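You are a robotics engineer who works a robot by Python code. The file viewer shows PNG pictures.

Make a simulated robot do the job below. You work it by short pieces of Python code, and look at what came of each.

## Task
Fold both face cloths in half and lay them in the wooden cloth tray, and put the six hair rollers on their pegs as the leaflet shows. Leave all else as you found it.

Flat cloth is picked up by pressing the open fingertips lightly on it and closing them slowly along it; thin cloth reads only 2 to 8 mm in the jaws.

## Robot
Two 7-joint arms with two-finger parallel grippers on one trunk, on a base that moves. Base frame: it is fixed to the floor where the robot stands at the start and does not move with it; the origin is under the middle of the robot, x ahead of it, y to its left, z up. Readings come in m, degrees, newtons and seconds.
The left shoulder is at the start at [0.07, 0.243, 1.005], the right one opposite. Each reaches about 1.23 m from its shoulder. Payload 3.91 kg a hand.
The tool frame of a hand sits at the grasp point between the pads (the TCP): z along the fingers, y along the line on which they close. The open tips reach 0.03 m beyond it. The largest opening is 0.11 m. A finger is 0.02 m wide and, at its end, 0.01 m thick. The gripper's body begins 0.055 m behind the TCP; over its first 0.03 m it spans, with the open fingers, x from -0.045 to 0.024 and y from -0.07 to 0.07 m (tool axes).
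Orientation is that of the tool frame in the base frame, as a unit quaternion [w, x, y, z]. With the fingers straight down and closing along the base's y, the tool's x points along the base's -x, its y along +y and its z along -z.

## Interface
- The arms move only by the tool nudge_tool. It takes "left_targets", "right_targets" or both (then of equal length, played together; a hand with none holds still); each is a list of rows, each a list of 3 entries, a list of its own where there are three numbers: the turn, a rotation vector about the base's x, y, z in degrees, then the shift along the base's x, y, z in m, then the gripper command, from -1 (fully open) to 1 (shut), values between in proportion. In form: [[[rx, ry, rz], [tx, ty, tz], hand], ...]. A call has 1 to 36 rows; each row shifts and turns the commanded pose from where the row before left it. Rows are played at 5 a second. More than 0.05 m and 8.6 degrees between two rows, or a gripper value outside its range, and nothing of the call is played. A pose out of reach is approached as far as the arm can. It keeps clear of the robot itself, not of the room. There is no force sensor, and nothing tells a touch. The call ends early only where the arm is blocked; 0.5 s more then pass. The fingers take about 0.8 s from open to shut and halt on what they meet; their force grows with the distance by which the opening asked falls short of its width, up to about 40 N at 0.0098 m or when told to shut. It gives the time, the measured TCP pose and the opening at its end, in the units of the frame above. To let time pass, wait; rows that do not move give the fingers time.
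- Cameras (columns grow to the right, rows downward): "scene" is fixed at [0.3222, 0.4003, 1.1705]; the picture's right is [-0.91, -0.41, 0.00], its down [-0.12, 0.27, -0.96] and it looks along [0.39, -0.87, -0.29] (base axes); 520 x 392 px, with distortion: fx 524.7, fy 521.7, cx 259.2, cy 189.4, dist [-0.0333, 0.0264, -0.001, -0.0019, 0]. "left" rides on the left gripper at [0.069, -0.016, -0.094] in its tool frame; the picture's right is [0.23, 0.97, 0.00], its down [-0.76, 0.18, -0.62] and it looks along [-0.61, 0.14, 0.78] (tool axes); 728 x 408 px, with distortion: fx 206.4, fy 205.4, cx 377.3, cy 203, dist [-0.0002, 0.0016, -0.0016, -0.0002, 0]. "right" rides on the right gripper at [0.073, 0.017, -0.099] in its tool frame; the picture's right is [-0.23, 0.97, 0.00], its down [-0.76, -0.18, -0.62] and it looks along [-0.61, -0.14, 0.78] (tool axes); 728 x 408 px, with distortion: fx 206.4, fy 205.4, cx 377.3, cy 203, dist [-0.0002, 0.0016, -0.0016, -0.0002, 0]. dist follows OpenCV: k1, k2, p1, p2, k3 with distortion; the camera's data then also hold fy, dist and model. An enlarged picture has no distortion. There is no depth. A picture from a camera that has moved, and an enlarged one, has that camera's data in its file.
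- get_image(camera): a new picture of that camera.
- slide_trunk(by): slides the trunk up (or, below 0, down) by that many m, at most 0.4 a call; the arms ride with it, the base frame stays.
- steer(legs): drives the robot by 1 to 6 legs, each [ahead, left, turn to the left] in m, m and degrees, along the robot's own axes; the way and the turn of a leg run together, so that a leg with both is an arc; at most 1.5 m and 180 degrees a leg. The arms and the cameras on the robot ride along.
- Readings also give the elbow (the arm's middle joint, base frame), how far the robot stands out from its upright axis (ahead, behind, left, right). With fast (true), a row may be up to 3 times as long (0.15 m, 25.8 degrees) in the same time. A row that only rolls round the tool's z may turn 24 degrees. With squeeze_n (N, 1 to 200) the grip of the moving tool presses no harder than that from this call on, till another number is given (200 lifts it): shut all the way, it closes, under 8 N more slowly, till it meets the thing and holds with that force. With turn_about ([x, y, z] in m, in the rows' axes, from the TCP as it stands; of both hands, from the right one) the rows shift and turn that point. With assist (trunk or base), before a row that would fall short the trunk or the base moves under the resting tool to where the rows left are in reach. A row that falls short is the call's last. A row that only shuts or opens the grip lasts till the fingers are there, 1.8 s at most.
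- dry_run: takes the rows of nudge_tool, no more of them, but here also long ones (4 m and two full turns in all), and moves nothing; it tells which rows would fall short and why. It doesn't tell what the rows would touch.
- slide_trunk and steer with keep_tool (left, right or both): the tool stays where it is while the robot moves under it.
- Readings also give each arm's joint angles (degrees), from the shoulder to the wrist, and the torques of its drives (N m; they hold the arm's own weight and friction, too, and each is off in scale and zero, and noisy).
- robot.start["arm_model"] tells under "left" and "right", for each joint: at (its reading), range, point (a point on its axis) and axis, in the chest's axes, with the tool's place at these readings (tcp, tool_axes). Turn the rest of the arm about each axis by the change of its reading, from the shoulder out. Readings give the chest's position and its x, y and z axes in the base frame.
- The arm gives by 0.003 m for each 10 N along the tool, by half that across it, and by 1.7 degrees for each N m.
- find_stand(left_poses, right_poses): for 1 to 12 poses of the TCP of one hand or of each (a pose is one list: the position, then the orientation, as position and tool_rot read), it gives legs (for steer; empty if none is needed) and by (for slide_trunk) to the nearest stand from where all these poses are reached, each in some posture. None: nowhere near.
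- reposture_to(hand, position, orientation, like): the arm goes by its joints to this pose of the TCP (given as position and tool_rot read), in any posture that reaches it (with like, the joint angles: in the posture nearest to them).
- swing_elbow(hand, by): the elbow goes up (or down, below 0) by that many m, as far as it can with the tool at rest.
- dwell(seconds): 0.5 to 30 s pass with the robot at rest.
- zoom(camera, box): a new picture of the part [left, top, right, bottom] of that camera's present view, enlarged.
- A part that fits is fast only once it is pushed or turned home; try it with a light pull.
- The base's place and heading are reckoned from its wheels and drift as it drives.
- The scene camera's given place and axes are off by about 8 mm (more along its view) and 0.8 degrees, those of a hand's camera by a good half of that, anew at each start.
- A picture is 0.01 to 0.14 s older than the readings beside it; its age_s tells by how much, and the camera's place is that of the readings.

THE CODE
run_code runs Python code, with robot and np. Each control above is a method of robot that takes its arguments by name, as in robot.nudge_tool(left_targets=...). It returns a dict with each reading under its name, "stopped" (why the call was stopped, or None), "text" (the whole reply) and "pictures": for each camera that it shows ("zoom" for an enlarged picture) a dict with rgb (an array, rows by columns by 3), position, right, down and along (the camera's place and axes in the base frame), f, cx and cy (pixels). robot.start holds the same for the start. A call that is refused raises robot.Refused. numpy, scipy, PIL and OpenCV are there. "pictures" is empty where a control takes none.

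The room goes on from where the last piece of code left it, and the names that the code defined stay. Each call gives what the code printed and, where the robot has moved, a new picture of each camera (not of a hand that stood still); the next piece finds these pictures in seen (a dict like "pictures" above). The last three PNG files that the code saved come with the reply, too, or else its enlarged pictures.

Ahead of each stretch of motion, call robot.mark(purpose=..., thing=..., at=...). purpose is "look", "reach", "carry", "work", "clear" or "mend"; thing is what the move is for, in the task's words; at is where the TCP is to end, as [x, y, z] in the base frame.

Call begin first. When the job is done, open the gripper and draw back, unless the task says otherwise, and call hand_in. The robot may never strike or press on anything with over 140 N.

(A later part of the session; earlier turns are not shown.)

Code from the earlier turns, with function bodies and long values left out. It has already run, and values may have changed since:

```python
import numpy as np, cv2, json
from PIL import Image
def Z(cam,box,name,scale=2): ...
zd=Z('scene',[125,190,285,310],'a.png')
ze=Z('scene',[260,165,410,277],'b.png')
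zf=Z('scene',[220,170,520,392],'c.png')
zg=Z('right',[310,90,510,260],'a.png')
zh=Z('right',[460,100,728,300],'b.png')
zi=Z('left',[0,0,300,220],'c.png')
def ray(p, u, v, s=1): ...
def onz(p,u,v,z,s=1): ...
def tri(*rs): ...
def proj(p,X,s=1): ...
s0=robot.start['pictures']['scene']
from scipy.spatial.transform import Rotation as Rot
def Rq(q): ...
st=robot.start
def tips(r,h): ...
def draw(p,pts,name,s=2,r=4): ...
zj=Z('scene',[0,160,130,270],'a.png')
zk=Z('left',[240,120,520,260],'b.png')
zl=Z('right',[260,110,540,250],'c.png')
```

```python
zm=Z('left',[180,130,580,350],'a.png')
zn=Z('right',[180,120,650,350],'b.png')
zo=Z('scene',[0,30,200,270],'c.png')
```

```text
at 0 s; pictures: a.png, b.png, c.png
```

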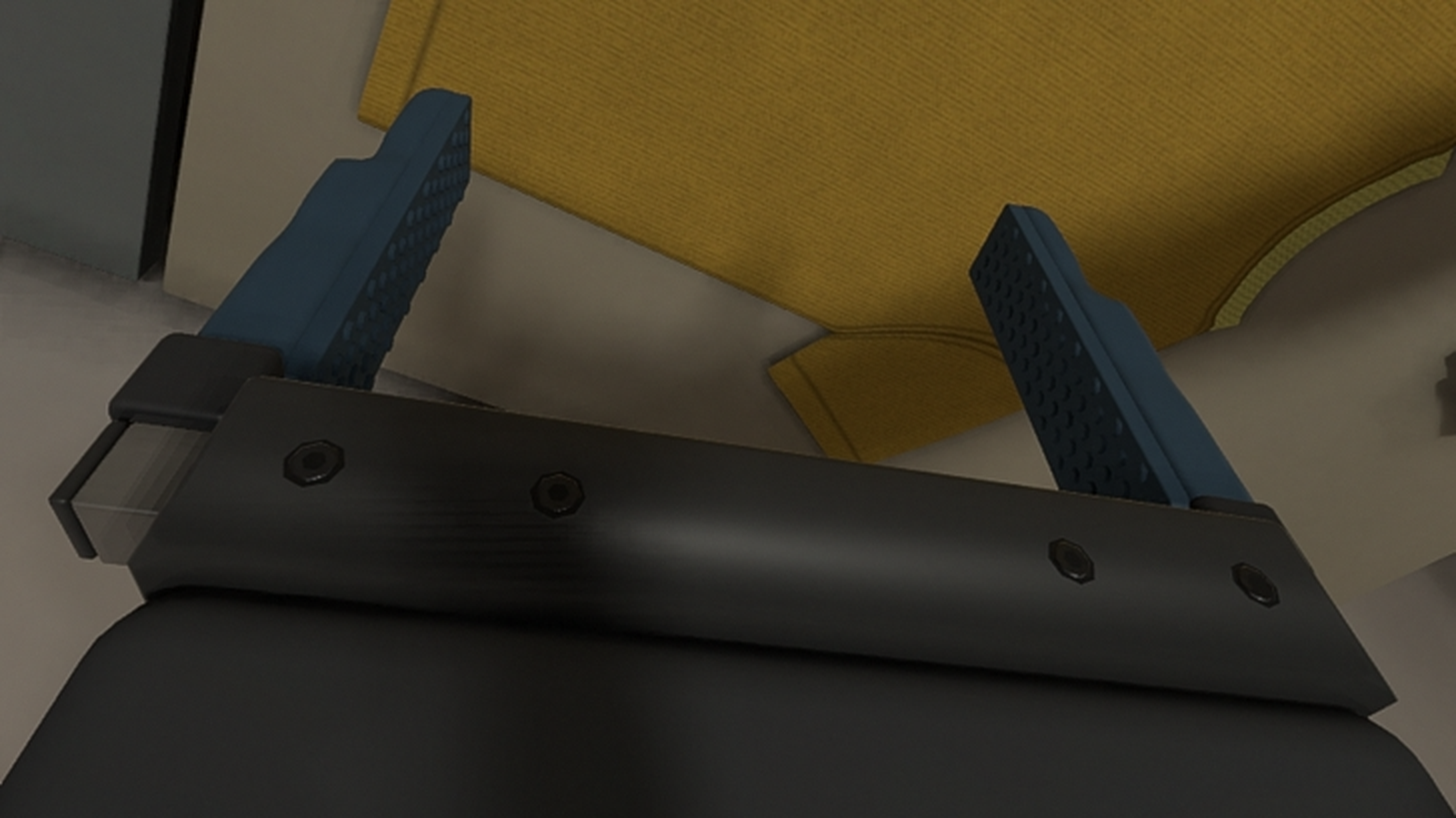

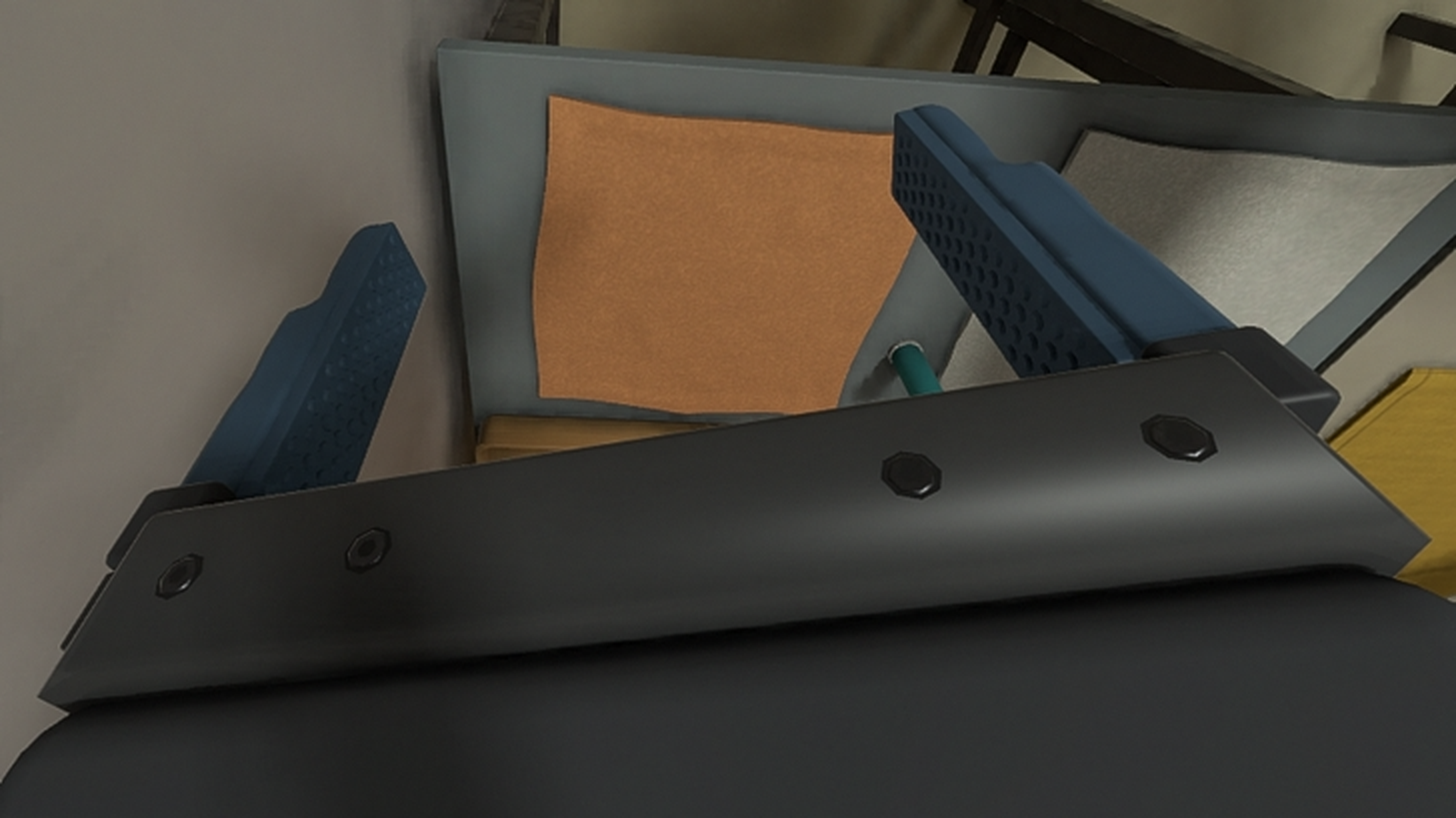

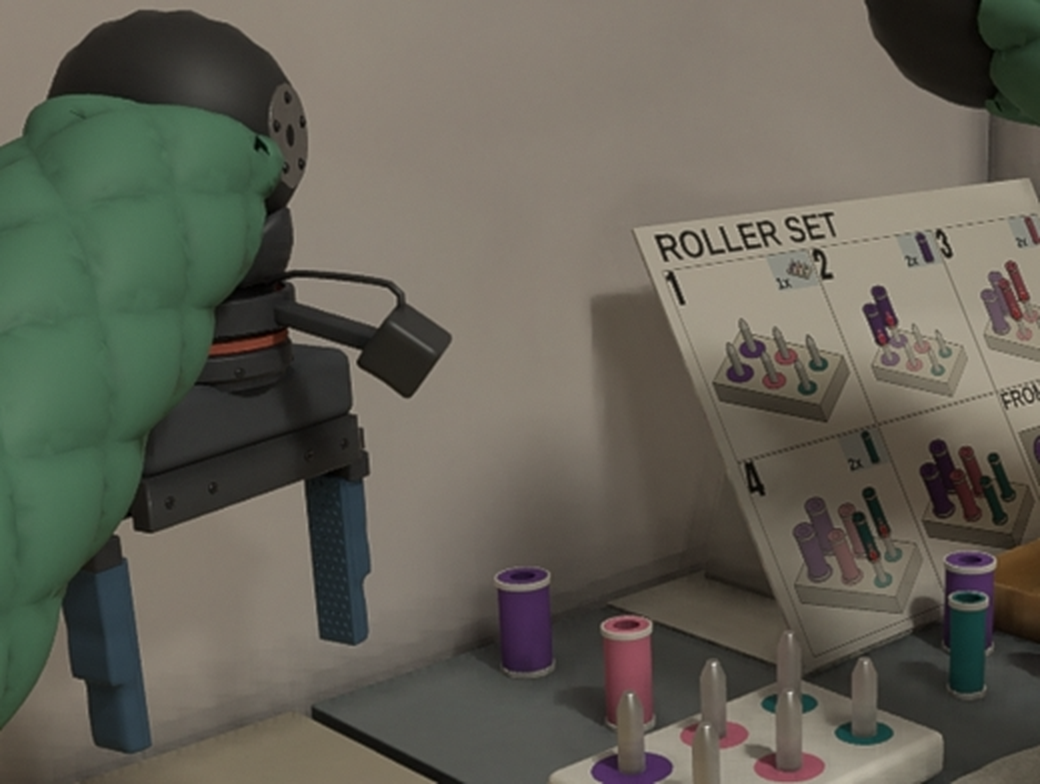

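```python
from scipy.optimize import least_squares
import copy
CAMS=['scene','left','right']
CAL={c:np.zeros(6) for c in CAMS}
def corr(p,cam,cal=None):
    d=(cal or CAL)[cam]
    R=np.stack([p['right'],p['down'],p['along']],1).astype(float)
    U,_,Vt=np.linalg.svd(R);R=U@Vt
    q=dict(p); q['position']=np.array(p['position'])+R@d[:3]
    R2=R@Rot.from_rotvec(d[3:]).as_matrix()
    q['right'],q['down'],q['along']=R2[:,0],R2[:,1],R2[:,2]
    return q
def pose(r,h): return (np.array(r[h+'_position'],float),Rq(r[h+'_tool_rot']),r[h+'_opening'])
# named scalar params with priors
PAR={}
def par(n,v,s): PAR[n]=[v,v,s]
par('ta',0.01,0.0005);par('tb',0,0.0005);par('tc',0.03,0.0005)
par('sx',0.02,0.02);par('sy1',0.05,0.02);par('sy2',0.03,0.02);par('sz',-0.065,0.02)
par('bx',0.02,0.02);par('by',0.06,0.02);par('bz',-0.055,0.003);par('bx2',0.02,0.02);par('bz2',-0.075,0.02)
par('H',0.77,0.1);par('hr',0.065,0.02);par('hc',0.004,0.001);par('hpeg',0.07,0.03)
OBS=[]  # (cam, pic, u, v, scale, fn(V)->world point, sigma in px of the upscaled picture, label)
def toolpt(ps,kind,*a):
    P,R,w=ps
    if kind=='tip': f=lambda V:np.array([a[0]*V['ta'],a[1]*(w/2+V['tb']),V['tc']])
    if kind=='s': f=lambda V:np.array([V['sx'],a[1]*V['sy%d'%a[0]],V['sz']])
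    if kind=='b': f=lambda V:np.array([V['bx'],a[0]*V['by'],V['bz']])
    if kind=='b2': f=lambda V:np.array([V['bx2'],a[0]*V['by'],V['bz2']])
    return lambda V:P+R@f(V)
def ob(cam,p,u,v,fn,sig=2,s=2,label=''): OBS.append((cam,p,u,v,s,fn,sig,label))
def wp(name,xy,zf_):
    if name+'x' not in PAR: par(name+'x',xy[0],1);par(name+'y',xy[1],1)
    return lambda V:np.array([V[name+'x'],V[name+'y'],zf_(V)])
def wp3(name,X):
    if name+'x' not in PAR: par(name+'x',X[0],1);par(name+'y',X[1],1);par(name+'z',X[2],1)
    return lambda V:np.array([V[name+'x'],V[name+'y'],V[name+'z']])
L0=pose(st,'left');R0=pose(st,'right')
for k,uv in {(1,-1):(362,226),(-1,-1):(359,345),(1,1):(1127,379),(-1,1):(1072,477)}.items(): ob('left',zk,*uv,toolpt(L0,'tip',*k),4,label='tipL')
for k,uv in {(1,-1):(243,385),(-1,-1):(300,492),(1,1):(1084,203),(-1,1):(1079,338)}.items(): ob('right',zl,*uv,toolpt(R0,'tip',*k),4,label='tipR')
for k,uv in {(-1,-1):(644,468),(1,-1):(720,482),(1,1):(276,702)}.items(): ob('scene',zj,*uv,toolpt(L0,'tip',*k),4,label='tipS')
for k,uv in {(1,-1):(314,462),(2,-1):(558,494),(2,1):(1072,561),(1,1):(1256,584)}.items(): ob('left',zm,*uv,toolpt(L0,'s',*k),2,label='scrL')
for k,uv in {(1,-1):(179,576),(2,-1):(368,549),(2,1):(911,474),(1,1):(1179,438)}.items(): ob('right',zn,*uv,toolpt(R0,'s',*k),2,label='scrR')
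for k,uv in {(1,-1):(697,41),(2,-1):(620,68),(2,1):(411,138),(1,1):(317,170)}.items(): ob('scene',zj,*uv,toolpt(L0,'s',*k),3,label='scrS')
for kind,sg,uv in (('b',-1,(250,378)),('b',1,(1275,521)),('b2',-1,(129,567)),('b2',1,(1397,700))): ob('left',zm,*uv,toolpt(L0,kind,sg),4,label='bL')
for kind,sg,uv in (('b',-1,(148,517)),('b',1,(1222,351)),('b2',-1,(38,696)),('b2',1,(1431,540))): ob('right',zn,*uv,toolpt(R0,kind,sg),4,label='bR')
zT=lambda V:V['H']; zC=lambda V:V['H']+V['hc']; zR=lambda V:V['H']+V['hr']; zP=lambda V:V['H']+V['hpeg']
f=wp('pu1',(0.88,-0.33),zR); ob('scene',zd,131,106,f,label='pu1'); ob('left',zi,249,627,f,label='pu1')
f=wp('pk1',(0.81,-0.32),zR); ob('scene',zd,339,205,f,label='pk1'); ob('left',zi,173,289,f,label='pk1')
f=wp('gA1',(0.75,-0.23),zP); ob('scene',zd,344,340,f,label='gA1'); ob('left',zi,486,50,f,label='gA1')
f=wp('oNR',(0.25,-0.68),zC); ob('scene',zf,981,238,f,label='oNR'); ob('right',zg,476,215,f,label='oNR')
f=wp('oFR',(0.48,-0.75),zC); ob('scene',zf,611,142,f,label='oFR'); ob('right',zg,460,680,f,label='oFR')
f=wp('wNR',(0.34,-0.38),zC); ob('scene',zf,773,430,f,label='wNR'); ob('right',zh,568,186,f,label='wNR')
f=wp('wNL',(0.41,-0.16),zC); ob('scene',zf,506,657,f,label='wNL'); ob('right',zh,1071,233,f,label='wNL')
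f=wp('tNL',(0.40,-0.11),zT); ob('scene',zf,497,765,f,6,label='tNL'); ob('right',zh,1192,181,f,4,label='tNL')
f=wp('tFL',(0.95,-0.24),zT); ob('scene',zj,626,613,f,5,label='tFL'); ob('left',zi,790,757,f,4,label='tFL')
# roller feet (centre of the lower rim)
zF=lambda V:V['H']+0.002
ob('scene',zd,141,290,wp('pu1',0,zF),4,label='pu1f'); ob('scene',zd,346,400,wp('pk1',0,zF),4,label='pk1f')
ob('left',zi,432,549,wp('pu1',0,zF),5,label='pu1f'); ob('left',zi,419,258,wp('pk1',0,zF),5,label='pk1f')
ob('scene',ze,712,420,wp('te2',(0.46,-0.47),zR),label='te2'); ob('scene',ze,698,630,wp('te2',0,zF),4,label='te2f'); ob('right',zg,1023,613,wp('te2',0,zF),4,label='te2f')
SIG={'scene':[.006,.006,.012]+[np.radians(.7)]*3,'left':[.004]*3+[np.radians(.45)]*3,'right':[.004]*3+[np.radians(.45)]*3}
def solve(verbose=True):
    global V
    names=list(PAR)
    def unpack(x):
        return {c:x[6*i:6*i+6] for i,c in enumerate(CAMS)},dict(zip(names,x[18:]))
    def res(x):
        cal,V=unpack(x);r=[];cache={}
        for cam,p,u,v,s,fn,sig,l in OBS:
            if id(p) not in cache: cache[id(p)]=corr(p,cam,cal)
            r+=list((proj(cache[id(p)],fn(V),s)-[u,v])/sig)
        for c in CAMS: r+=list(cal[c]/SIG[c])
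        r+=[(V[n]-PAR[n][1])/PAR[n][2] for n in names]
        return np.array(r)
    x0=np.concatenate([CAL[c] for c in CAMS]+[[PAR[n][0] for n in names]])
    o=least_squares(res,x0,x_scale=0.01,loss='soft_l1',f_scale=2)
    cal,V=unpack(o.x)
    for c in CAMS: CAL[c]=cal[c].copy()
    for n in names: PAR[n][0]=V[n]
    sd=np.sqrt(np.diag(np.linalg.inv(o.jac.T@o.jac)))
    if verbose:
        print('cost',o.cost)
        for i,c in enumerate(CAMS): print(c,(CAL[c][:3]*1000).round(1),np.degrees(CAL[c][3:]).round(2),'sd',(sd[6*i:6*i+3]*1000).round(1),np.degrees(sd[6*i+3:6*i+6]).round(2))
        print(', '.join('%s %.4f(%.1f)'%(n,V[n],1000*s) for n,s in zip(names,sd[18:])))
        r=res(o.x)
        print('big:',[(O[0],O[7],(r[2*i:2*i+2]*O[6]).round(1).tolist()) for i,O in enumerate(OBS) if np.abs(r[2*i:2*i+2]).max()>1.5])
solve()
```

```text
cost 21.557670782465216
scene [ -1.5   2.5 -23.3] [-0.54  0.65 -0.49] sd [2.5 1.8 2.3] [0.12 0.15 0.11]
left [ -5.4  -4.9 -18. ] [-0.03 -0.18  0.49] sd [0.3 0.6 0.8] [0.21 0.14 0.1 ]
right [-4.3 -0.   2. ] [-0.12 -0.07  0.3 ] sd [0.3 0.6 0.8] [0.2  0.15 0.09]
ta 0.0096(0.2), tb 0.0008(0.3), tc 0.0300(0.5), sx 0.0230(0.5), sy1 0.0458(0.4), sy2 0.0251(0.2), sz -0.0640(0.7), bx 0.0224(0.7), by 0.0549(0.6), bz -0.0553(0.8), bx2 0.0223(0.6), bz2 -0.0741(0.8), H 0.7594(1.4), hr 0.0625(0.6), hc 0.0055(0.8), hpeg 0.0718(1.2), pu1x 0.9158(1.6), pu1y -0.3943(2.0), pk1x 0.8132(1.1), pk1y -0.3505(1.6), gA1x 0.7485(0.7), gA1y -0.2501(1.1), oNRx 0.2446(1.2), oNRy -0.6803(1.0), oFRx 0.4724(1.7), oFRy -0.7579(1.6), wNRx 0.3360(1.4), wNRy -0.3859(1.2), wNLx 0.4122(1.5), wNLy -0.1595(1.6), tNLx 0.4028(2.1), tNLy -0.1112(2.4), tFLx 0.9983(2.5), tFLy -0.2925(2.2), te2x 0.4947(1.2), te2y -0.4792(1.7)
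big: []
at 0 s; pictures: none, as the robot has not moved
```

```python
SIG['left'][2]=SIG['right'][2]=0.012; SIG['scene'][2]=0.02
solve()
H=V['H']
S=lambda p:corr(p,'scene'); LC=lambda p:corr(p,'left'); RC=lambda p:corr(p,'right')
tNL=np.array([V['tNLx'],V['tNLy'],H]); tFL=np.array([V['tFLx'],V['tFLy'],H])
tNR=onz(RC(zg),303,145,H,2); print('tNR',tNR)
a1=np.degrees(np.arctan2(*(tFL-tNL)[[1,0]])); a2=np.degrees(np.arctan2(*(tNL-tNR)[[1,0]]))-90
print(a1,a2,np.linalg.norm(tFL-tNL),np.linalg.norm(tNL-tNR))
TH=np.radians(-17.5)
eu=np.array([np.cos(TH),np.sin(TH),0]); ev=np.array([-np.sin(TH),np.cos(TH),0]); ez=np.array([0,0,1.])
def T(X): X=np.array(X); return np.array([X@eu,X@ev,X[2]])
def W(u,v,z): return u*eu+v*ev+z*ez
print('table',T(tNL),T(tFL),T(tNR))
hc=0.004
for n,uv in dict(wNL=(506,657),wNR=(773,430),wFR=(352,283),wFL=(48,437),oNL=(822,373),oNR=(981,238),oFR=(611,142),oFL=(416,242)).items(): print(n,T(onz(S(zf),*uv,H+hc,2)))
for n,(p,uv) in dict(pu1=(zd,(131,106)),pk1=(zd,(339,205)),pu2=(ze,(162,255)),te1=(ze,(159,337)),pk2=(ze,(400,324)),te2=(ze,(712,420))).items(): print(n,T(onz(S(p),*uv,H+V['hr'],2)))
for n,uv in dict(A1=(344,340),A2=(498,404),B1=(512,277),B2=(664,336),C1=(665,220),C2=(815,273)).items(): print(n,T(onz(S(zd),*uv,H+V['hpeg'],2)))
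for n,uv in dict(NLb=(505,492),NRb=(945,265),).items(): print(n,T(onz(S(ze),*uv,H,2)))
def ortho(p,z,name=None,u0=0.38,u1=1.08,v0=-0.66,v1=0.06,res=0.0007):
    us=np.arange(u1,u0,-res); vs=np.arange(v1,v0,-res)
    U,Vv=np.meshgrid(us,vs,indexing='ij')
    X=U[...,None]*eu+Vv[...,None]*ev+z*ez-np.array(p['position'])
    c=[X@np.array(p[k]) for k in('right','down','along')]
    x,y=c[0]/c[2],c[1]/c[2]
    if 'dist' in p:
        k1,k2,p1,p2,k3=p['dist'];r2=x*x+y*y;f=1+k1*r2+k2*r2*r2
        x,y=x*f+2*p1*x*y+p2*(r2+2*x*x), y*f+p1*(r2+2*y*y)+2*p2*x*y
    mx=(p['f']*x+p['cx']).astype(np.float32); my=(p.get('fy',p['f'])*y+p['cy']).astype(np.float32)
    mx[c[2]<=0]=-1
    im=cv2.remap(np.ascontiguousarray(p['rgb']),mx,my,cv2.INTER_CUBIC)
    if name:
        im2=im.copy()
        for u in np.arange(np.ceil(u0/0.05)*0.05,u1,0.05):
            r=int(round((u1-u)/res)); im2[r:r+1,::6]=(255,255,0); cv2.putText(im2,'%.2f'%u,(2,r-2),0,0.4,(255,255,255),1,cv2.LINE_AA)
        for v in np.arange(np.ceil(v0/0.05)*0.05,v1,0.05):
            c_=int(round((v1-v)/res)); im2[::6,c_:c_+1]=(255,255,0); cv2.putText(im2,'%.2f'%v,(c_+2,12),0,0.4,(255,255,255),1,cv2.LINE_AA)
        Image.fromarray(im2).save(name)
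    return im
zall=robot.zoom(camera='scene',box=[120,130,520,392])['pictures']['zoom']
ortho(S(zall),H+0.003,'a.png'); ortho(S(ze),H+0.04,'b.png',0.65,1.0,-0.66,-0.25,0.0005); ortho(RC(zn),H+0.003,'c.png');
```

```text
cost 15.594689985030769
scene [ -1.1   2.5 -23.9] [-0.53  0.63 -0.49] sd [2.5 1.8 2.3] [0.12 0.15 0.11]
left [ -5.4  -4.8 -18.3] [-0.03 -0.16  0.48] sd [0.3 0.6 0.9] [0.21 0.14 0.1 ]
right [-4.3  0.1  1.8] [-0.1  -0.07  0.29] sd [0.3 0.6 0.8] [0.2  0.15 0.09]
ta 0.0096(0.2), tb 0.0009(0.3), tc 0.0300(0.5), sx 0.0231(0.5), sy1 0.0459(0.4), sy2 0.0252(0.2), sz -0.0642(0.7), bx 0.0224(0.7), by 0.0550(0.6), bz -0.0555(0.8), bx2 0.0224(0.6), bz2 -0.0743(0.8), H 0.7596(1.4), hr 0.0625(0.6), hc 0.0055(0.8), hpeg 0.0717(1.2), pu1x 0.9158(1.6), pu1y -0.3943(2.0), pk1x 0.8132(1.1), pk1y -0.3505(1.6), gA1x 0.7485(0.7), gA1y -0.2503(1.1), oNRx 0.2444(1.2), oNRy -0.6803(1.0), oFRx 0.4721(1.7), oFRy -0.7578(1.6), wNRx 0.3357(1.4), wNRy -0.3859(1.2), wNLx 0.4118(1.5), wNLy -0.1594(1.6), tNLx 0.4025(2.1), tNLy -0.1111(2.4), tFLx 0.9984(2.5), tFLy -0.2925(2.2), te2x 0.4945(1.2), te2y -0.4792(1.7)
big: []
tNR [ 0.2086 -0.7327  0.7596]
-16.928200549779074 -17.327957185885282 0.6228409143131736 0.6511127239938251
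table [0.4173 0.0151 0.7596] [1.0401 0.0213 0.7596] [ 0.4192 -0.6361  0.7596]
wNL [ 0.4421 -0.0313  0.7636]
wNR [ 0.4373 -0.2689  0.7636]
wFR [ 0.678  -0.273   0.7636]
wFL [ 0.6837 -0.0359  0.7636]
oNL [ 0.4424 -0.3423  0.7636]
oNR [ 0.4387 -0.5799  0.7636]
oFR [ 0.6799 -0.5842  0.7636]
oFL [ 0.6834 -0.3465  0.7636]
pu1 [ 0.9928 -0.1014  0.822 ]
pk1 [ 0.8808 -0.0896  0.822 ]
pu2 [ 0.8079 -0.3143  0.822 ]
te1 [ 0.764 -0.258  0.822]
pk2 [ 0.7202 -0.3132  0.822 ]
te2 [ 0.6159 -0.3085  0.822 ]
A1 [ 0.7891 -0.0136  0.8313]
A2 [ 0.732  -0.0134  0.8313]
B1 [ 0.7884 -0.0709  0.8313]
B2 [ 0.7314 -0.0701  0.8313]
C1 [ 0.7876 -0.1278  0.8313]
C2 [ 0.7314 -0.1273  0.8313]
NLb [ 0.7098 -0.3576  0.7596]
NRb [ 0.7105 -0.6387  0.7596]
at 0 s; pictures: a.png, b.png, c.png
```

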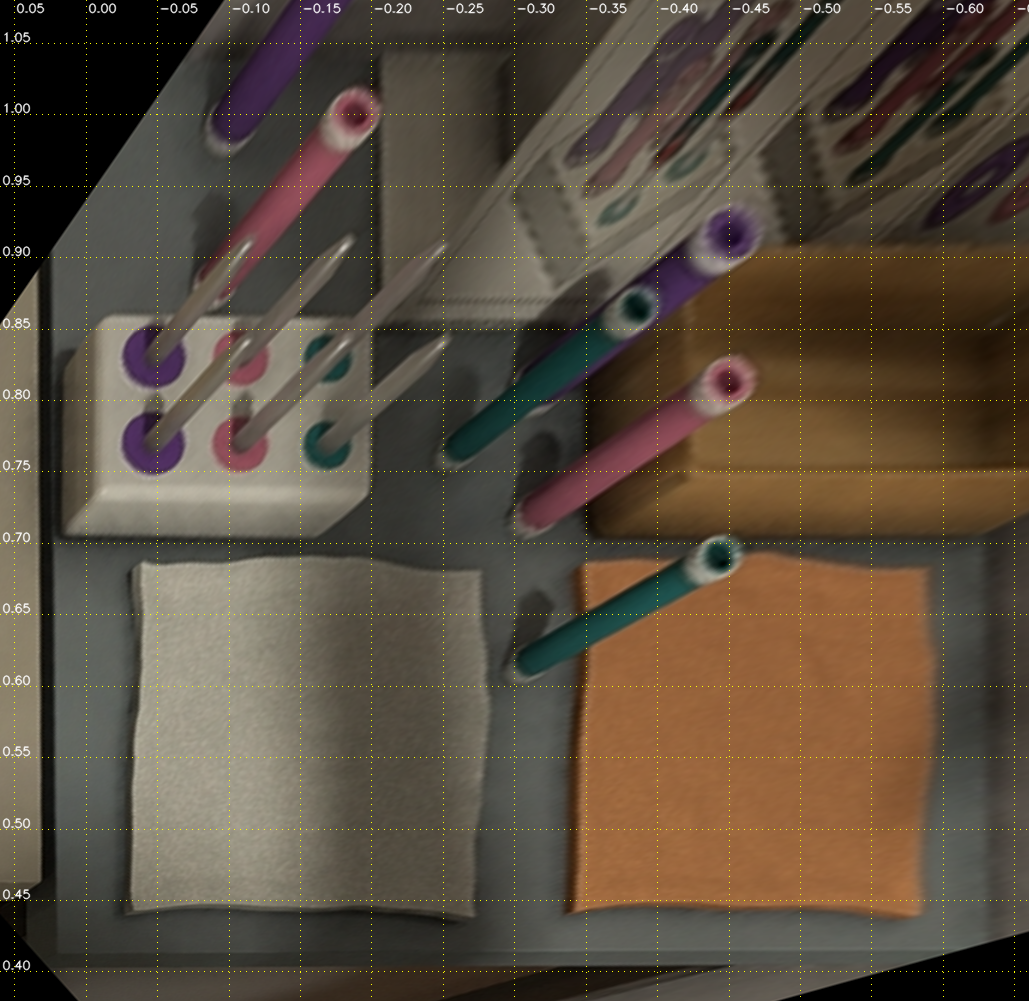

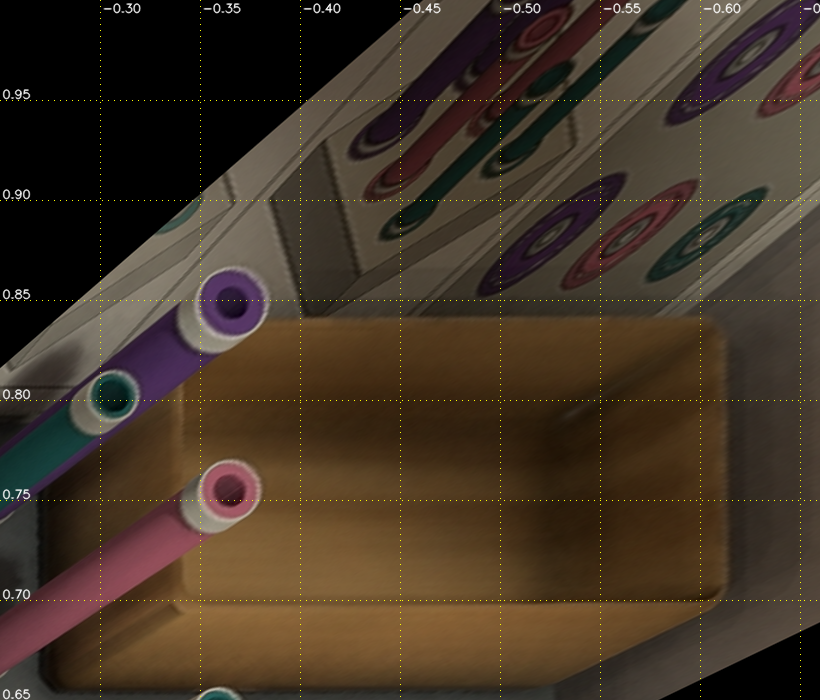

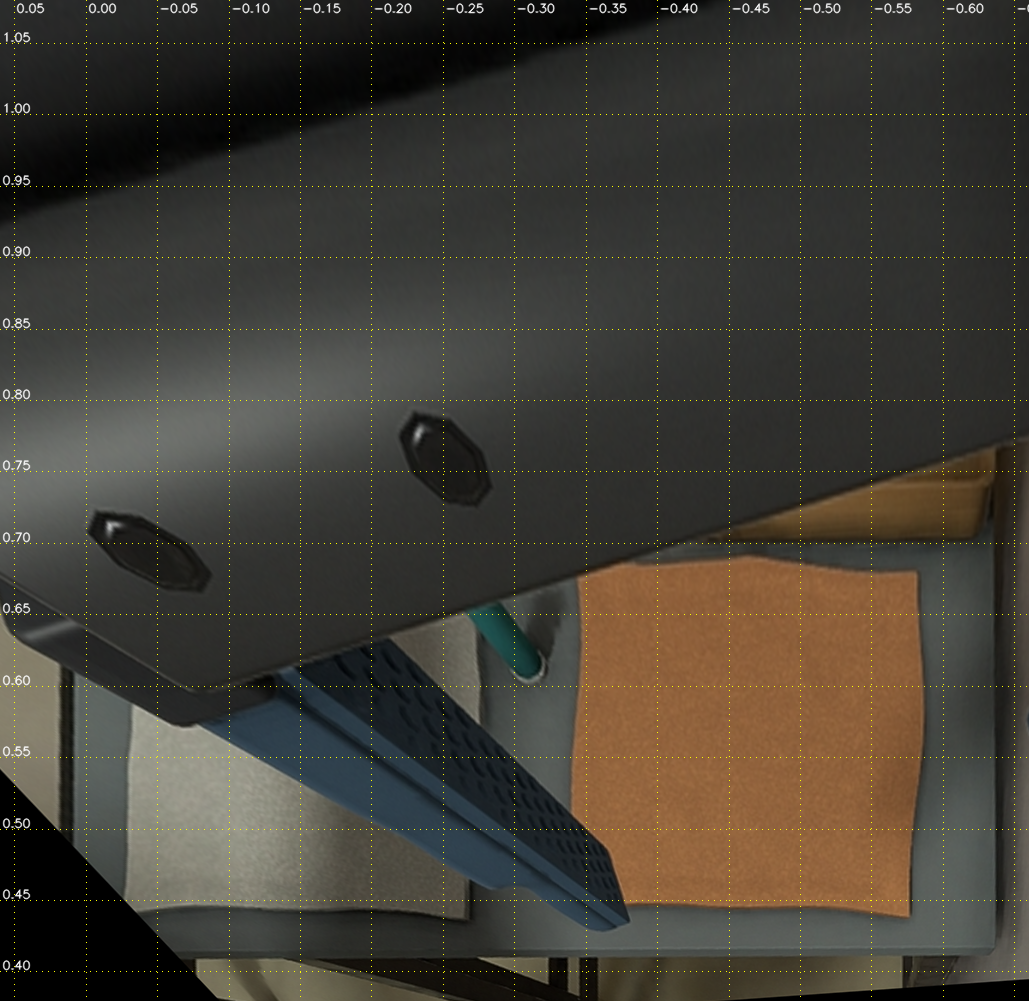

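```python
zp=Z('right',[300,0,660,130],'a.png')
zq=Z('scene',[320,168,410,236],'b.png')
zr=Z('scene',[270,175,360,243],'c.png')
d=robot.dry_run(right_targets=[[[0,0,-107.5],[0.17,-0.04,-0.15],-1]])
print(d)
```

```text
{'stopped': None, 'text': 'every row is in reach', 'every row is in reach': '', 'pictures': {}}
at 0 s; pictures: scene, a.png, b.png, c.png
```

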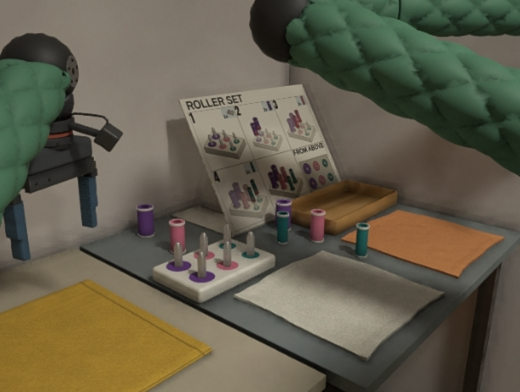

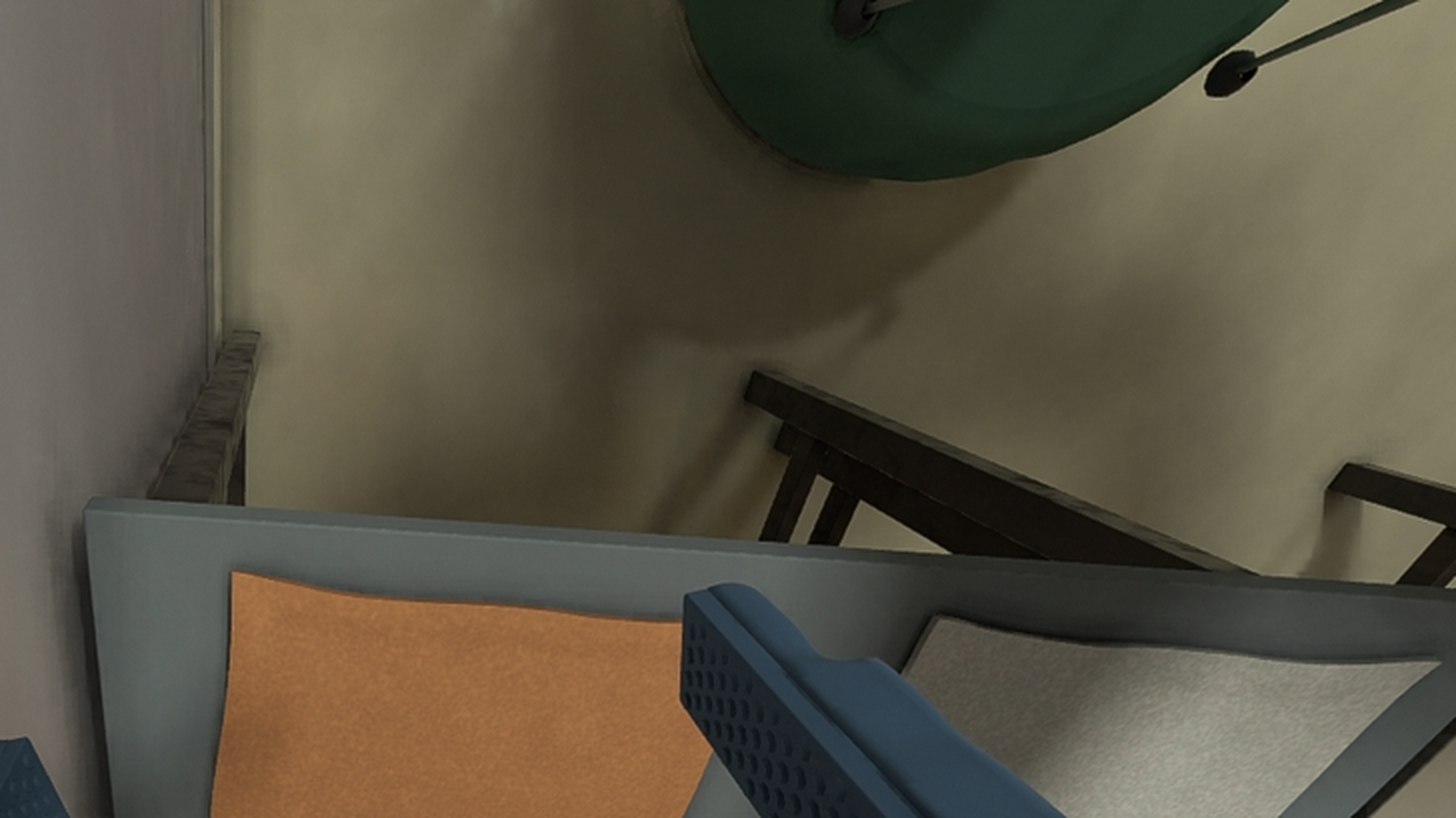

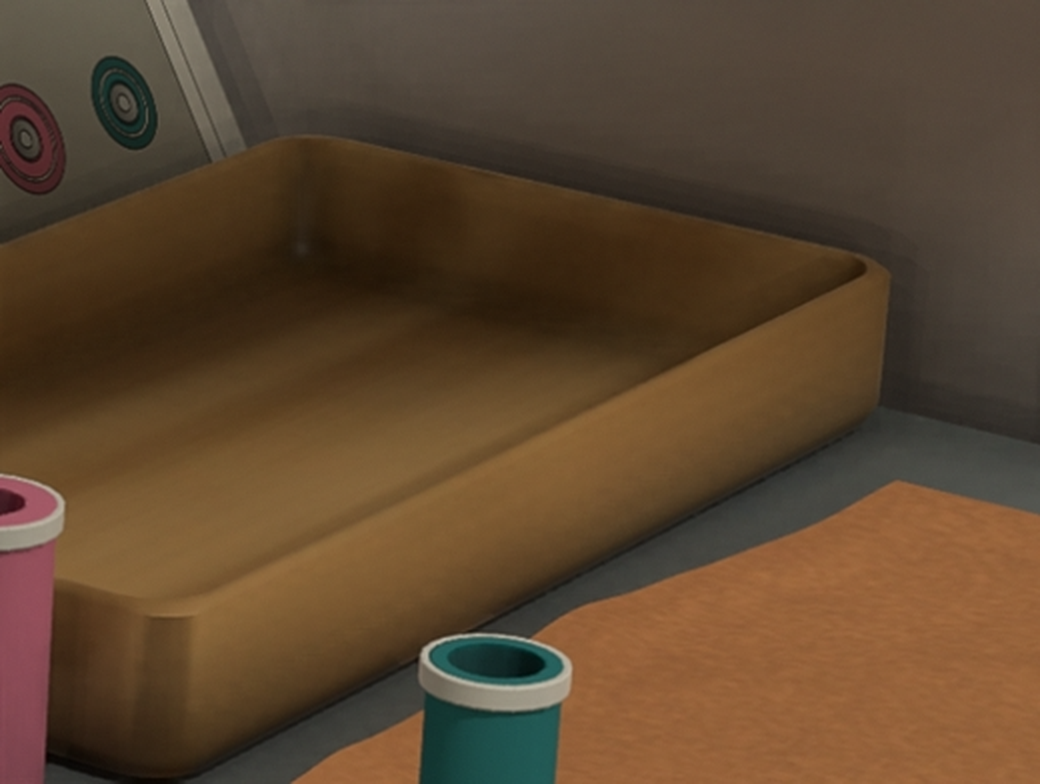

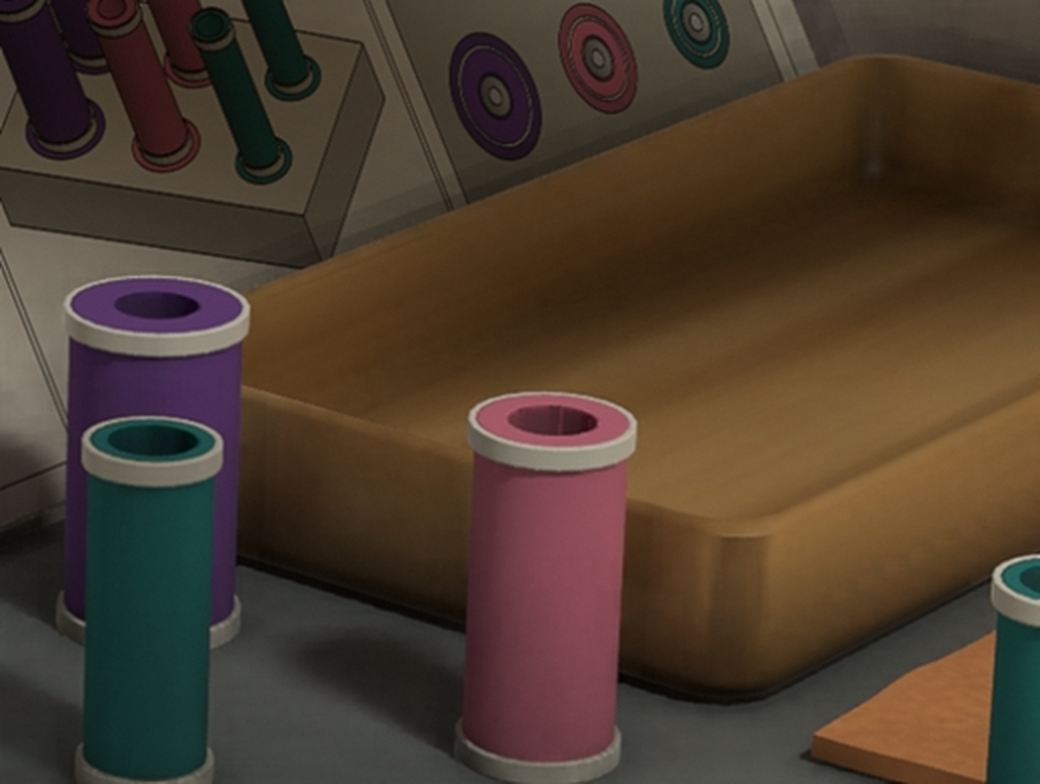

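```python
print('floor/skirting',T(onz(RC(zp),222,10,0,2)),T(onz(RC(zp),222,330,0,2)))
for z in (0.06,0.08,0.1,0.12): print(' skirting top',z,T(onz(RC(zp),203,10,z,2)),T(onz(RC(zp),208,350,z,2)))
print('legs',T(onz(RC(zp),240,332,0,2)),T(onz(RC(zp),753,371,0,2)))
print('base',[onz(RC(zp),u,v,0.03,2).round(3) for u,v in((680,10),(740,125),(850,180))])
# tray near outer wall: bottom line and top line
for uv in ((220,762),(500,617),(860,425)): print('near bottom',T(onz(S(zq),*uv,H,2)))
for h in (0.033,0.035,0.037):
    print(h,'near top',[T(onz(S(zq),*uv,H+h,2))[:2] for uv in ((200,612),(880,281))],'far top',[T(onz(S(zr),*uv,H+h,2))[:2] for uv in ((260,290),(830,68))],'right top',[T(onz(S(zq),*uv,H+h,2))[:2] for uv in ((360,142),(860,256))],'left top',[T(onz(S(zr),*uv,H+h,2))[:2] for uv in ((245,393),(700,534))])
print('left bottom',[T(onz(S(zr),*uv,H,2)) for uv in ((245,562),(690,694))])
print('inner floor corner',[T(onz(S(zq),302,252,H+h,2)) for h in (0.004,0.006)])
# leaflet
b=T(onz(S(zd),695,308,H,2)); print('leaflet bottom left',b)
def onv(p,u,v,vv,s=1):
    o,d=ray(p,u,v,s); return o+d*(vv-o@ev)/(d@ev)
def onu(p,u,v,uu,s=1):
    o,d=ray(p,u,v,s); return o+d*(uu-o@eu)/(d@eu)
tl=T(onv(S(zo),634,228,b[1],2)); print('top left',tl)
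print('top right',T(onz(S(zo),1030,180,tl[2],2)))
print('wall corner ray',[T(onv(S(zo),990,150,vv,2)) for vv in(-0.64,-0.65,-0.66)])
ortho(S(ze),H+0.035,'b.png',0.65,0.9,-0.68,-0.3,0.0004);
```

```text
floor/skirting [ 0.1864 -0.6441  0.    ] [ 0.4462 -0.6433  0.    ]
 skirting top 0.06 [ 0.1941 -0.6561  0.06  ] [ 0.4585 -0.6536  0.06  ]
 skirting top 0.08 [ 0.1962 -0.6541  0.08  ] [ 0.4556 -0.6516  0.08  ]
 skirting top 0.1 [ 0.1984 -0.6521  0.1   ] [ 0.4527 -0.6497  0.1   ]
 skirting top 0.12 [ 0.2005 -0.6501  0.12  ] [ 0.4499 -0.6477  0.12  ]
legs [ 0.4467 -0.6229  0.    ] [ 0.4434 -0.0236  0.    ]
base [array([ 0.086, -0.259,  0.03 ]), array([ 0.183, -0.199,  0.03 ]), array([ 0.253, -0.087,  0.03 ])]
near bottom [ 0.7048 -0.3717  0.7596]
near bottom [ 0.7048 -0.4705  0.7596]
near bottom [ 0.7066 -0.6216  0.7596]
0.033 near top [array([ 0.7032, -0.3594]), array([ 0.7042, -0.6196])] far top [array([ 0.8516, -0.4028]), array([ 0.8525, -0.6122])] right top [array([ 0.8384, -0.6327]), array([ 0.7155, -0.6326])] left top [array([ 0.8168, -0.353 ]), array([ 0.7122, -0.3496])]
0.035 near top [array([ 0.7004, -0.3549]), array([ 0.7014, -0.6138])] far top [array([ 0.8481, -0.3981]), array([ 0.8489, -0.6064])] right top [array([ 0.8349, -0.6268]), array([ 0.7126, -0.6267])] left top [array([ 0.8134, -0.3486]), array([ 0.7093, -0.3452])]
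0.037 near top [array([ 0.6976, -0.3504]), array([ 0.6987, -0.608 ])] far top [array([ 0.8445, -0.3934]), array([ 0.8454, -0.6006])] right top [array([ 0.8314, -0.6209]), array([ 0.7098, -0.6208])] left top [array([ 0.81  , -0.3441]), array([ 0.7065, -0.3408])]
left bottom [array([ 0.8142, -0.3513,  0.7596]), array([ 0.7154, -0.3544,  0.7596])]
inner floor corner [array([ 0.8518, -0.6332,  0.7636]), array([ 0.8485, -0.6277,  0.7656])]
leaflet bottom left [ 0.8564 -0.2107  0.7596]
top left [ 1.0048 -0.2107  1.0241]
top right [ 0.9957 -0.6183  1.0241]
wall corner ray [array([ 1.054 , -0.64  ,  1.0424]), array([ 1.0618, -0.65  ,  1.0412]), array([ 1.0696, -0.66  ,  1.0401])]
at 0 s; pictures: b.png
```

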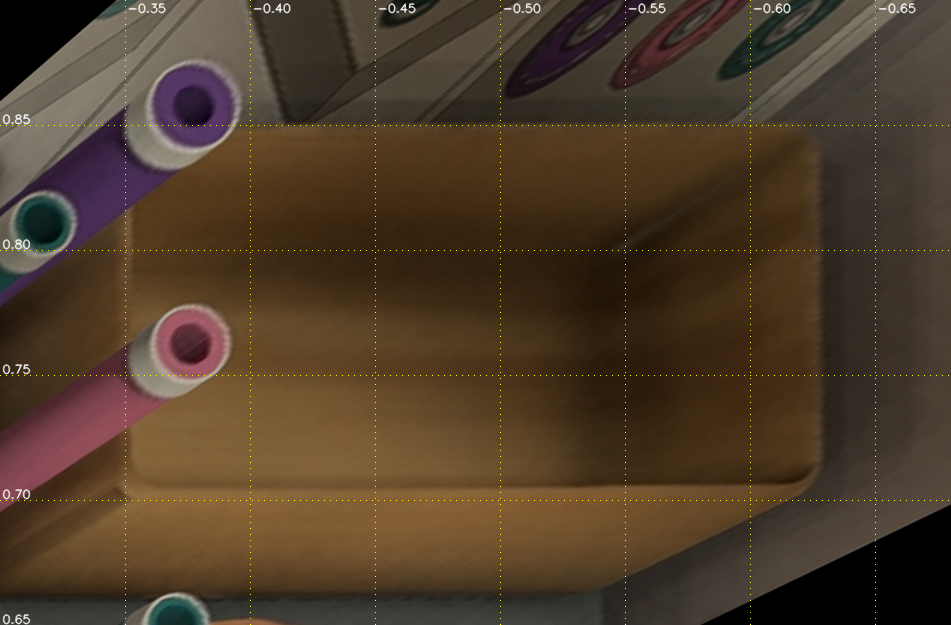

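```python
AM=st['arm_model']
def fk(h,q,chest):
    m=AM[h];R=np.eye(3);t=np.zeros(3);pts=[];axs=[]
    for i in range(7):
        p=R@np.array(m['point'][i])+t; a=R@np.array(m['axis'][i]); a/=np.linalg.norm(a)
        pts.append(p);axs.append(a)
        Ri=Rot.from_rotvec(a*np.radians(q[i]-m['at'][i])).as_matrix()
        R=Ri@R; t=Ri@(t-p)+p
    tcp=R@np.array(m['tcp'])+t; Rt=R@np.array(m['tool_axes']).T
    cp,cR=chest
    return cp+cR@tcp,cR@Rt,np.array([cp+cR@p for p in pts]),np.array([cR@a for a in axs])
def chest_at(x,y,hd,dz):
    cR=Rot.from_euler('z',hd,degrees=True).as_matrix()
    return (np.array([x,y,1.0052+dz])+cR@np.array([0.01,0,0]),cR)
def chest_of(r): return (np.array(r['chest position']),np.array(r['chest axes']).T)
def ik(h,P,R,chest,q0,wq=1e-3,elbow=None):
    rg=np.array(AM[h]['range']); q0=np.clip(np.array(q0,float),rg[:,0]+1e-3,rg[:,1]-1e-3)
    def f(q):
        p,Rt,pts,_=fk(h,q,chest)
        r=[(p-P)*100,Rot.from_matrix(Rt@R.T).as_rotvec()*30,(q-q0)*wq]
        if elbow is not None: r.append((pts[3]-elbow)*1.0)
        return np.concatenate(r)
    o=least_squares(f,q0,bounds=(rg[:,0],rg[:,1]))
    p,Rt,pts,_=fk(h,o.x,chest)
    return o.x,np.linalg.norm(p-P)+0.3*np.linalg.norm(Rot.from_matrix(Rt@R.T).as_rotvec()),pts
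def ori(yaw,tilt=0):
    # yaw: direction of the tool's x (camera side) in table axes, deg; tilt>0: fingers point towards +u (wrist towards the robot)
    x=np.cos(np.radians(yaw))*eu+np.sin(np.radians(yaw))*ev; z=-ez; R=np.stack([x,np.cross(z,x),z],1)
    return Rot.from_rotvec(-ev*np.radians(tilt)).as_matrix()@R
def quat(R): q=Rot.from_matrix(R).as_quat(); return [float(q[3]),float(q[0]),float(q[1]),float(q[2])]
print(T(ori(90,15)[:,2]))
zt=H+0.033
PO={'left':[(W(.562,-.385,zt),ori(90)),(W(.562,-.385,zt+.18),ori(90)),(W(.83,-.41,zt+.14),ori(90,15)),(W(.74,-.41,zt+.015),ori(90,15)),(W(.562,-.075,zt),ori(90)),(W(.562,-.075,zt+.2),ori(90))],
    'right':[(W(.562,-.54,zt),ori(90)),(W(.562,-.54,zt+.18),ori(90)),(W(.83,-.565,zt+.14),ori(90,15)),(W(.74,-.565,zt+.015),ori(90,15)),(W(.562,-.23,zt),ori(90)),(W(.562,-.23,zt+.2),ori(90))]}
print(robot.find_stand(left_poses=[list(map(float,P))+quat(R) for P,R in PO['left']],right_poses=[list(map(float,P))+quat(R) for P,R in PO['right']])['text'])
def survey(x,y,hd,dz):
    ch=chest_at(x,y,hd,dz); print('stand',x,y,hd,dz,'table',T([x,y,0]))
    for h,q in (('left',[40,15,0,90,0,-90,-40]),('right',[40,15,0,90,0,90,100])):
        sh=fk(h,q,ch)[2][1]
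        for P,R in PO[h]:
            w=P-0.19*R[:,2]; el=(sh+w)/2+np.array([0,0,-0.25])+ch[1][:,1]*(0.1 if h=='left' else -0.05)
            q,e,pts=ik(h,P,R,ch,q,elbow=el)
            print(' ',h,T(P).round(2),q.round(0),'err %.3f'%e,'elbow',T(pts[3]).round(2))
survey(0,0,-45,0.35)
survey(0.04,-0.07,-42,0.35)
```

```text
[ 0.2588  0.     -0.9659]
legs: [[0.0, -0.225, 0.0], [0.0, 0.0, -15.0]]
by: 0.0
stand 0 0 -45 0.35 table [0. 0. 0.]
  left [ 0.56 -0.38  0.79] [  23.    2.  -40.   91.   17. -107.  -20.] err 0.000 elbow [0.38 0.07 0.87]
  left [ 0.56 -0.38  0.97] [  42.   12.  -54.  102.   44. -115.    1.] err 0.000 elbow [0.55 0.08 0.98]
  left [ 0.83 -0.41  0.93] [  43.    2.  -33.   73.   11. -101.  -34.] err 0.000 elbow [0.53 0.   0.99]
  left [ 0.74 -0.41  0.81] [ 32.   1. -36.  76.   6. -95. -29.] err 0.000 elbow [0.45 0.02 0.92]
  left [ 0.56 -0.08  0.79] [   0.   22.  -22.  118.   21. -110.  -32.] err 0.000 elbow [0.3  0.33 0.85]
  left [ 0.56 -0.08  0.99] [  26.   41.  -40.  131.   55. -115.   -1.] err 0.000 elbow [0.52 0.39 0.99]
  right [ 0.56 -0.54  0.79] [ 33. -23.  47.  89. 146. 106. 172.] err 0.284 elbow [ 0.3  -0.22  0.95]
  right [ 0.56 -0.54  0.97] [ 34. -23.  33. 102. 136. 115. 172.] err 0.271 elbow [ 0.32 -0.22  0.96]
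  right [ 0.83 -0.56  0.93] [100. -23. 147.  73.  99.  40. 172.] err 0.130 elbow [ 0.49 -0.31  1.42]
  right [ 0.74 -0.56  0.81] [ 93. -23. 147.  75. 101.  36. 172.] err 0.066 elbow [ 0.49 -0.31  1.36]
  right [ 0.56 -0.23  0.79] [ 85. -23. 147.  82.  93.  62. 172.] err 0.423 elbow [ 0.49 -0.31  1.29]
  right [ 0.56 -0.23  0.99] [109. -23. 147. 103.  83.  72. 172.] err 0.473 elbow [ 0.47 -0.3   1.49]
stand 0.04 -0.07 -42 0.35 table [ 0.0592 -0.0547  0.    ]
  left [ 0.56 -0.38  0.79] [  17.    4.  -44.  100.   16. -110.  -18.] err 0.000 elbow [0.4  0.07 0.85]
  left [ 0.56 -0.38  0.97] [  42.   14.  -60.  111.   48. -115.    9.] err 0.000 elbow [0.6  0.08 0.97]
  left [ 0.83 -0.41  0.93] [  37.    3.  -35.   85.   11. -106.  -32.] err 0.000 elbow [0.55 0.   0.95]
  left [ 0.74 -0.41  0.81] [ 26.   3. -39.  87.   5. -99. -28.] err 0.000 elbow [0.47 0.03 0.89]
  left [ 0.56 -0.08  0.79] [  -6.   24.  -24.  125.   21. -109.  -31.] err 0.000 elbow [0.3  0.33 0.86]
  left [ 0.56 -0.08  0.99] [  22.   44.  -41.  139.   54. -115.    1.] err 0.000 elbow [0.54 0.39 0.99]
  right [ 0.56 -0.54  0.79] [ 24. -23.  41. 102. 147. 113. 172.] err 0.288 elbow [ 0.31 -0.23  0.91]
  right [ 0.56 -0.54  0.97] [ 26. -23.  30. 115. 136. 115. 172.] err 0.277 elbow [ 0.33 -0.23  0.92]
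  right [ 0.83 -0.56  0.93] [103. -23. 147.  82.  98.  44. 172.] err 0.125 elbow [ 0.56 -0.33  1.44]
  right [ 0.74 -0.56  0.81] [ 94. -23. 147.  83. 101.  40. 172.] err 0.072 elbow [ 0.56 -0.34  1.37]
  right [ 0.56 -0.23  0.79] [ 86. -23. 147.  91.  95.  65. 172.] err 0.451 elbow [ 0.56 -0.34  1.29]
  right [ 0.56 -0.23  0.99] [113. -23. 147. 124.  92.  72. 155.] err 0.482 elbow [ 0.54 -0.32  1.53]
at 0 s; pictures: scene
```

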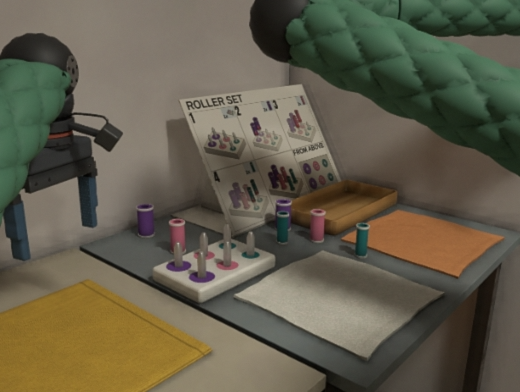

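```python
P,R,_=L0
def intool(p,u,v,y,s=2):
    o,d=ray(p,u,v,s); o=R.T@(o-P); d=R.T@d; return o+d*(y-o[1])/d[1]
for uv in ((452,340),(410,398),(358,360),(403,305),(402,290)):
    print(uv,[intool(S(zo),*uv,y).round(3) for y in(-0.035,-0.018,0)])
print('sphere',[intool(S(zo),*uv,0).round(3) for uv in ((175,10),(50,100),(308,130),(297,310),(350,355))])
def rel(h,Pt,Rt,r=None):
    r=r or st
    P0,R0_,_=pose(r,h)
    return [np.degrees(Rot.from_matrix(Rt@R0_.T).as_rotvec()).tolist(),(Pt-P0).tolist(),-1]
for sep in (0.20,0.17,0.16,0.15,0.14,0.13):
    d=robot.dry_run(left_targets=[rel('left',W(.75,0.1,.93),ori(90)),[[0,0,0],[0,0,0],-1]],right_targets=[rel('right',W(.75,-0.15,.93),ori(90)),[[0,0,0],(ev*(0.25-sep)).tolist(),-1]])
    print(sep,d['text'])
```

```text
(452, 340) [array([ 0.089, -0.035, -0.115]), array([ 0.103, -0.018, -0.119]), array([ 0.117,  0.   , -0.124])]
(410, 398) [array([ 0.067, -0.035, -0.09 ]), array([ 0.081, -0.018, -0.095]), array([ 0.096,  0.   , -0.101])]
(358, 360) [array([ 0.043, -0.035, -0.103]), array([ 0.058, -0.018, -0.108]), array([ 0.074,  0.   , -0.113])]
(403, 305) [array([ 0.067, -0.035, -0.127]), array([ 0.081, -0.018, -0.13 ]), array([ 0.096,  0.   , -0.135])]
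(402, 290) [array([ 0.067, -0.035, -0.132]), array([ 0.081, -0.018, -0.136]), array([ 0.096,  0.   , -0.14 ])]
sphere [array([ 0.004,  0.   , -0.233]), array([-0.064,  0.   , -0.2  ]), array([ 0.06 ,  0.   , -0.194]), array([ 0.047,  0.   , -0.129]), array([ 0.07 ,  0.   , -0.114])]
0.2 right hand would fall short: row 1, 2 (row 1: joint 2, 6 at its end (1 is at the shoulder); short by 0.253 m and 49.0 degrees; another posture of the arm reaches the last pose; with assist the robot looks for a place from which the rows are in reach)
0.17 right hand would fall short: row 1, 2 (row 1: joint 2, 6 at its end (1 is at the shoulder); short by 0.253 m and 49.0 degrees; another posture of the arm reaches the last pose; with assist the robot looks for a place from which the rows are in reach)
0.16 right hand would fall short: row 1, 2 (row 1: joint 2, 6 at its end (1 is at the shoulder); short by 0.253 m and 49.0 degrees; another posture of the arm reaches the last pose; with assist the robot looks for a place from which the rows are in reach)
0.15 right hand would fall short: row 1, 2 (row 1: joint 2, 6 at its end (1 is at the shoulder); short by 0.253 m and 49.0 degrees; another posture of the arm reaches the last pose; with assist the robot looks for a place from which the rows are in reach)
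0.14 right hand would fall short: row 1, 2 (row 1: joint 2, 6 at its end (1 is at the shoulder); short by 0.253 m and 49.0 degrees; another posture of the arm reaches the last pose; with assist the robot looks for a place from which the rows are in reach)
0.13 right hand would fall short: row 1, 2 (row 1: joint 2, 6 at its end (1 is at the shoulder); short by 0.253 m and 49.0 degrees; another posture of the arm reaches the last pose; with assist the robot looks for a place from which the rows are in reach)
at 0 s; pictures: scene
```

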